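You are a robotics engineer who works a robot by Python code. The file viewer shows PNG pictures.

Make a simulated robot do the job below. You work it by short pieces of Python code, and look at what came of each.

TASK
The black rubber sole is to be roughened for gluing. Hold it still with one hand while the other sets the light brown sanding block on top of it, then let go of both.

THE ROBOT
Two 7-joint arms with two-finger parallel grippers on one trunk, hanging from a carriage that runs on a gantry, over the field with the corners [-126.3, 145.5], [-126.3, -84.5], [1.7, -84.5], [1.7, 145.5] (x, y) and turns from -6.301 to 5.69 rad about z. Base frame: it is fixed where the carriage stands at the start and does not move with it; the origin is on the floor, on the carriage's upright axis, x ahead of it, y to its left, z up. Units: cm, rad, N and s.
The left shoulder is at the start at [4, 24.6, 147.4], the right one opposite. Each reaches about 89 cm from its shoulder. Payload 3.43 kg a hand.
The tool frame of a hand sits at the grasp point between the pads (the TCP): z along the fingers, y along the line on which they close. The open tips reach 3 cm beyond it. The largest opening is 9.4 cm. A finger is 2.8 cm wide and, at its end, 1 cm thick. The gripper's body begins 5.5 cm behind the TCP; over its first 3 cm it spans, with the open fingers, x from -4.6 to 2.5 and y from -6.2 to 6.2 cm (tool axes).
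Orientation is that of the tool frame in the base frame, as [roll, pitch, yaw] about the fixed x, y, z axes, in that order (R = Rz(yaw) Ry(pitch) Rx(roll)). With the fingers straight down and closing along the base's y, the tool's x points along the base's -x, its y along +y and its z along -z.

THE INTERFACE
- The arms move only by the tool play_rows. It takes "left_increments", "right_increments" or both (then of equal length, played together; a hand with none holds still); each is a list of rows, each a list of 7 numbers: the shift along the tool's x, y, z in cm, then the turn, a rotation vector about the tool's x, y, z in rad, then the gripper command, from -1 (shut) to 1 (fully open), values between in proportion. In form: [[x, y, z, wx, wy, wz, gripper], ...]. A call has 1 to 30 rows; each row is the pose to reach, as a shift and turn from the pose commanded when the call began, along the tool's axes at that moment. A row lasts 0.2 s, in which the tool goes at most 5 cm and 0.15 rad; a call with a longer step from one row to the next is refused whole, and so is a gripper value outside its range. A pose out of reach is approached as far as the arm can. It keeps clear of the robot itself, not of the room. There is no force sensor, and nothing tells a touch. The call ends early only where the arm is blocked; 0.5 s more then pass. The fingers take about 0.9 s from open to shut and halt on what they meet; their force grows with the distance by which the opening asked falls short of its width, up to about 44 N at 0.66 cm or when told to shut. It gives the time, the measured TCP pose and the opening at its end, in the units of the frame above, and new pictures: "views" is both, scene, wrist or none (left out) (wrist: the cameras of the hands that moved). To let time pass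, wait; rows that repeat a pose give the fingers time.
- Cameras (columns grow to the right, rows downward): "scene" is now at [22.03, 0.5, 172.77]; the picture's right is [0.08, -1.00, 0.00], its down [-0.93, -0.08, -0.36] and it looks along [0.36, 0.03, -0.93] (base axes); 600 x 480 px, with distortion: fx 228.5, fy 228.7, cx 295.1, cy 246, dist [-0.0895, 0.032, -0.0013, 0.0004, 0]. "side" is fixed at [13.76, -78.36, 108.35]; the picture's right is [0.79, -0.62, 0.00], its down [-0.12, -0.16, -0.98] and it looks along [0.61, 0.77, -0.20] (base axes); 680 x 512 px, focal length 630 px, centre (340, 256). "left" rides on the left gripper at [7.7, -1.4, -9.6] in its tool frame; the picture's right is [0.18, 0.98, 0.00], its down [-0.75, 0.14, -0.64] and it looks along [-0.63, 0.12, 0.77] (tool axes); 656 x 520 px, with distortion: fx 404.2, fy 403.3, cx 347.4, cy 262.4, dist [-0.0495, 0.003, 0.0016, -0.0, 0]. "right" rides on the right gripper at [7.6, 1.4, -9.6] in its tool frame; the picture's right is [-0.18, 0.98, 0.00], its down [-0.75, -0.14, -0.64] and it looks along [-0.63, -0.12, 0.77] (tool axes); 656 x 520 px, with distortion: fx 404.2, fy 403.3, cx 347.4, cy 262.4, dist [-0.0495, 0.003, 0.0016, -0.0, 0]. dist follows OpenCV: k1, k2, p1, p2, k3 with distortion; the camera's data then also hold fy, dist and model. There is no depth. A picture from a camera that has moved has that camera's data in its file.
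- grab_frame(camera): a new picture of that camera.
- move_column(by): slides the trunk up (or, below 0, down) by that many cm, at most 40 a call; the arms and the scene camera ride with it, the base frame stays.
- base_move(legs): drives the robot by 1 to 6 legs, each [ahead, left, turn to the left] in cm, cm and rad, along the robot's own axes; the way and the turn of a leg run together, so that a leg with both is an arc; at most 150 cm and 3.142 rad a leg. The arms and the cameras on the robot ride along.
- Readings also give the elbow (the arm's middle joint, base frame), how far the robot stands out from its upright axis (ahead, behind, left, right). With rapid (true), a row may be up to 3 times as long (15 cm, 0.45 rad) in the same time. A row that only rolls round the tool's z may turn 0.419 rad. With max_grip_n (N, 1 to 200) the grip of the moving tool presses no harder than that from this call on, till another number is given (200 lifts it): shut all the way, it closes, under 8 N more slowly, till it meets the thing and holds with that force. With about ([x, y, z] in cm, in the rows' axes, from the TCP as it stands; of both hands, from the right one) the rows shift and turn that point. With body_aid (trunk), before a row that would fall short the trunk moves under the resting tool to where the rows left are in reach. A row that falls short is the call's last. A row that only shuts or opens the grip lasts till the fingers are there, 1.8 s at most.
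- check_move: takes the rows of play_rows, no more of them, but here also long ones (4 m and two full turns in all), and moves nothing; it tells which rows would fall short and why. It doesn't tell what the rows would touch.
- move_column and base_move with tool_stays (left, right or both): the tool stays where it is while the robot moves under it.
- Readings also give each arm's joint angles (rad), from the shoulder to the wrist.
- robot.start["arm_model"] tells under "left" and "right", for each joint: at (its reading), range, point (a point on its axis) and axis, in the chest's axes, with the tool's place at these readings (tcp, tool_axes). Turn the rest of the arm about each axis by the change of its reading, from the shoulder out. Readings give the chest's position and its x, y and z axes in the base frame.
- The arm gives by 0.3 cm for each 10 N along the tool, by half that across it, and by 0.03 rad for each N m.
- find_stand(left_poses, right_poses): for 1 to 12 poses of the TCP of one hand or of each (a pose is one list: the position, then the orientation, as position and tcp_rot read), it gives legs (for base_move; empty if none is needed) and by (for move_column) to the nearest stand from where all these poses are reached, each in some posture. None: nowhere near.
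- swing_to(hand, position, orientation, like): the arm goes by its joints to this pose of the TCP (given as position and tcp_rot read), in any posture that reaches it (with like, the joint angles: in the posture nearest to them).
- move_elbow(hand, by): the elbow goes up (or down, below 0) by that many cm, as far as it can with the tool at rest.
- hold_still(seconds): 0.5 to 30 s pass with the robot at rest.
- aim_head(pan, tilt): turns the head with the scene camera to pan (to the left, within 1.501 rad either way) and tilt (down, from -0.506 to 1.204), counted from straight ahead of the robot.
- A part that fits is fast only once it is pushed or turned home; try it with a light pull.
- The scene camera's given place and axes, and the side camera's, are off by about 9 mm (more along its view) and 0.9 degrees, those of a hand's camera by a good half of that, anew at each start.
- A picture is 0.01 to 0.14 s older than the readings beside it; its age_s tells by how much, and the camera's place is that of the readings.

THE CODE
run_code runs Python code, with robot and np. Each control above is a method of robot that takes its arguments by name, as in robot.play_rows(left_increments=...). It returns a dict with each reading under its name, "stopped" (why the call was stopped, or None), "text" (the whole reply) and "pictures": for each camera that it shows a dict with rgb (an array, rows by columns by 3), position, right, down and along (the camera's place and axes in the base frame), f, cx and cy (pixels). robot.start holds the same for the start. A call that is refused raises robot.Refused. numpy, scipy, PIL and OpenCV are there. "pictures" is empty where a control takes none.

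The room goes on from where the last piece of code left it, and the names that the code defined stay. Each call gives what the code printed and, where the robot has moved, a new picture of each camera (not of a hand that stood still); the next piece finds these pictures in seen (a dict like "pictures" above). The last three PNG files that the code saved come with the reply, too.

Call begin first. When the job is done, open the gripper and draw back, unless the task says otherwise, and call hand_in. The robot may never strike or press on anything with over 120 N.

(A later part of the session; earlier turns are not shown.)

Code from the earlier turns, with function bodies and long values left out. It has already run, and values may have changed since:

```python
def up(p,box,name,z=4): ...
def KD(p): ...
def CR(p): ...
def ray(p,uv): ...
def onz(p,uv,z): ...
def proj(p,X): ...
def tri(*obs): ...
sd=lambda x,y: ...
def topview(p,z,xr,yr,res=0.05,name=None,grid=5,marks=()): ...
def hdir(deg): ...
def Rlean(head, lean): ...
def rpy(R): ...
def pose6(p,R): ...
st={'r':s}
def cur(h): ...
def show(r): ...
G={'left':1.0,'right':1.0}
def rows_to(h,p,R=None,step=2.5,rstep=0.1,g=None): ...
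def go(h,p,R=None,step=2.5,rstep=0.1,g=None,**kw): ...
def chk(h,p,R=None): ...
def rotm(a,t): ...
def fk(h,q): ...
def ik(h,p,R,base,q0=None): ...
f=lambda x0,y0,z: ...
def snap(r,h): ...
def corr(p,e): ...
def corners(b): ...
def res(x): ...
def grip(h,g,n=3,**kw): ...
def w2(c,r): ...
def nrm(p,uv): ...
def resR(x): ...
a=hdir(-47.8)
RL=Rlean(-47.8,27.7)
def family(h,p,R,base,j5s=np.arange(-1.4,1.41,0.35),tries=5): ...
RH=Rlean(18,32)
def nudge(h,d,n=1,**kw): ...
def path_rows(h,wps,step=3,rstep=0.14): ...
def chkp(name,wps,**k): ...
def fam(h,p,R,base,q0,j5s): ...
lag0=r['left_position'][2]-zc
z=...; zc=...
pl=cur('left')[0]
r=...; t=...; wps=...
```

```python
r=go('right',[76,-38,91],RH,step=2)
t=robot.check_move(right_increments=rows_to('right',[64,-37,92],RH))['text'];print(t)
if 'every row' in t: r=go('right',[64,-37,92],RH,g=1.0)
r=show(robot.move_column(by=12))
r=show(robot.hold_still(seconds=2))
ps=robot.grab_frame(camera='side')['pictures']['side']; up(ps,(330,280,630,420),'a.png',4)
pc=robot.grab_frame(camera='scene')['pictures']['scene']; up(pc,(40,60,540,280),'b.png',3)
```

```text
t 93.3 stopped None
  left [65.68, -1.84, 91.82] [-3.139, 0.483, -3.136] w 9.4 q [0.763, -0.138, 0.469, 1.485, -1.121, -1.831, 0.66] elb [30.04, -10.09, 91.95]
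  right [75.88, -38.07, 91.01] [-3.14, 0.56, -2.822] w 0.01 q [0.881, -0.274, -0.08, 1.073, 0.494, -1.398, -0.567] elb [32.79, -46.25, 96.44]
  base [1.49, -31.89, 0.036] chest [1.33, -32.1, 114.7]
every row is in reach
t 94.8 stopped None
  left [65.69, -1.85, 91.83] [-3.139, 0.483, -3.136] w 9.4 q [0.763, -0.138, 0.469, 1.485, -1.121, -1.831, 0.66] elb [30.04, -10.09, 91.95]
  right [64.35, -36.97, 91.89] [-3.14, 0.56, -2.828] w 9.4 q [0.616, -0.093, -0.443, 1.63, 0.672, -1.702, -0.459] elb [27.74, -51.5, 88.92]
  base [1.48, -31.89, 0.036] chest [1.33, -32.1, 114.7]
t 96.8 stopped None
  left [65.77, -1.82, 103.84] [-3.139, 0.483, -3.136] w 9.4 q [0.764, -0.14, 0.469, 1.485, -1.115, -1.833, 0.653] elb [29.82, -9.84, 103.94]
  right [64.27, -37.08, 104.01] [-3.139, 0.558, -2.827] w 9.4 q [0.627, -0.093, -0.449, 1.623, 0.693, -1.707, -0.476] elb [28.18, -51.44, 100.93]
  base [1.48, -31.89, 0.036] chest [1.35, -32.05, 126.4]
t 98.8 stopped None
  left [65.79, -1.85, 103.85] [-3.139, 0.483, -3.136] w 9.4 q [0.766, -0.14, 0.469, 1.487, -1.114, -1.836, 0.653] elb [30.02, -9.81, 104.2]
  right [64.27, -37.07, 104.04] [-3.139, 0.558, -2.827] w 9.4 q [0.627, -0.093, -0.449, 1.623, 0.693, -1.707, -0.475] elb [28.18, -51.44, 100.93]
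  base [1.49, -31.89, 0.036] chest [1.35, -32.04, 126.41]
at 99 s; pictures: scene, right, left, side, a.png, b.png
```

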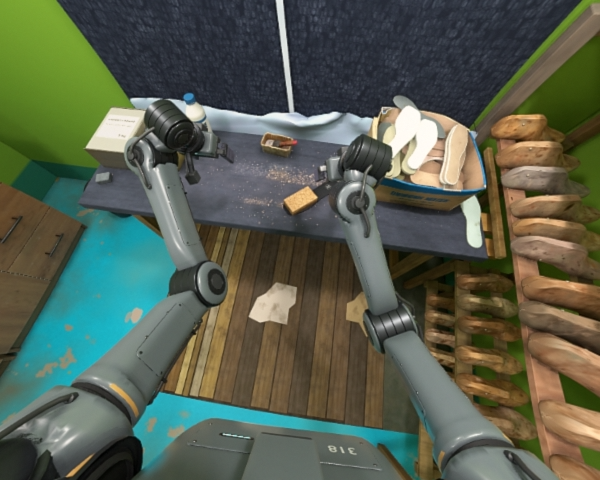

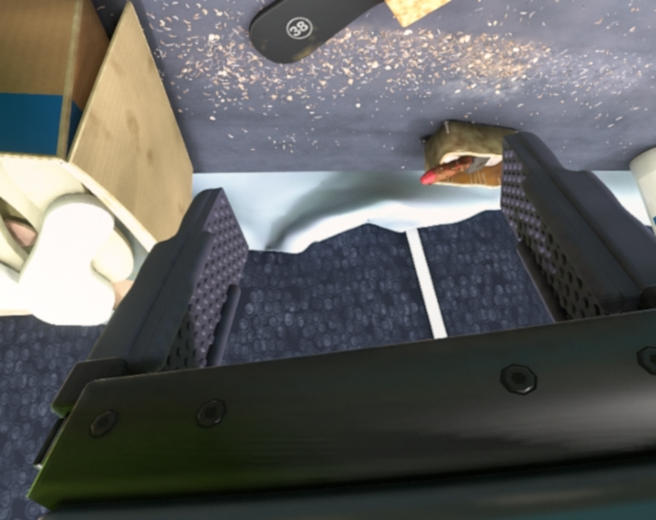

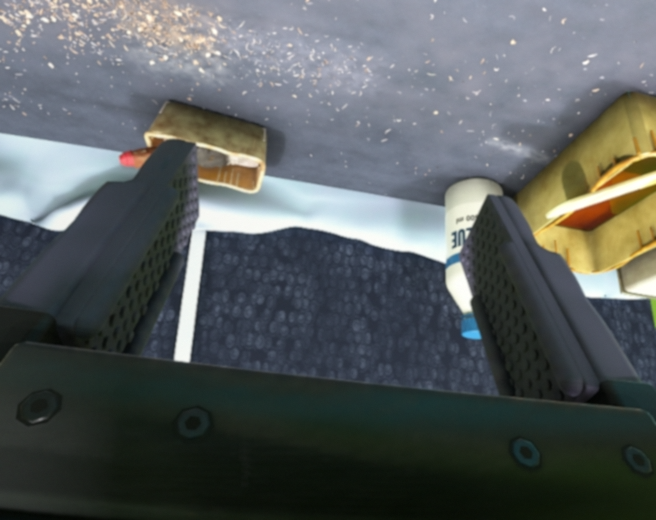

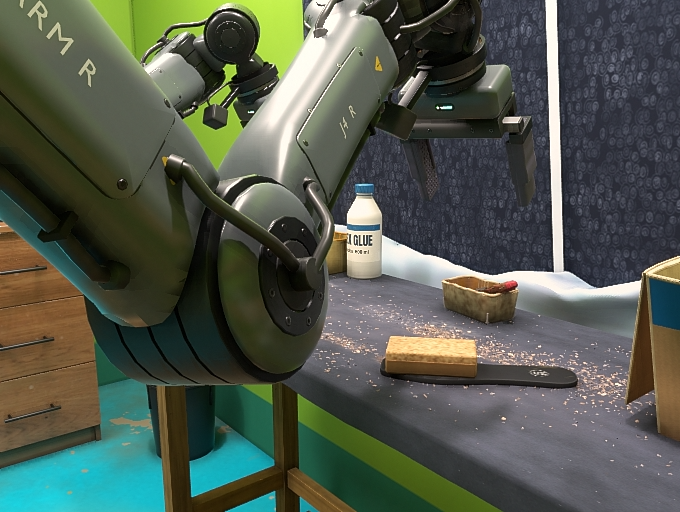

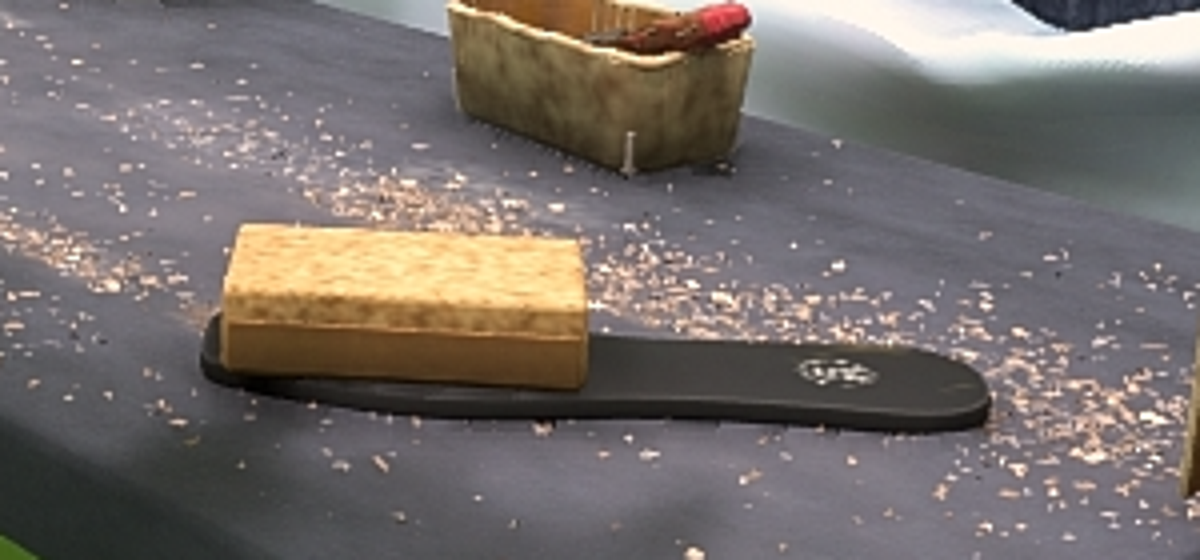

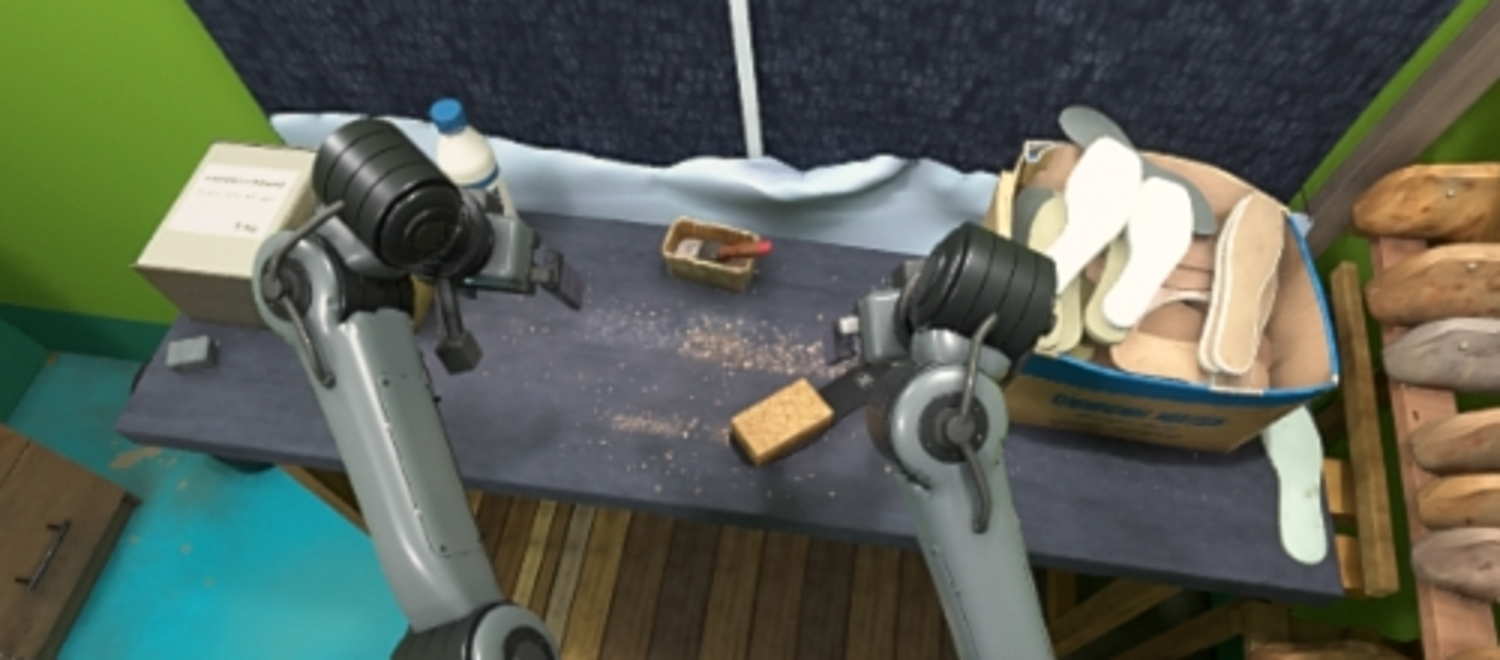

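Request:
hand_in()

```text
Handed in.
```

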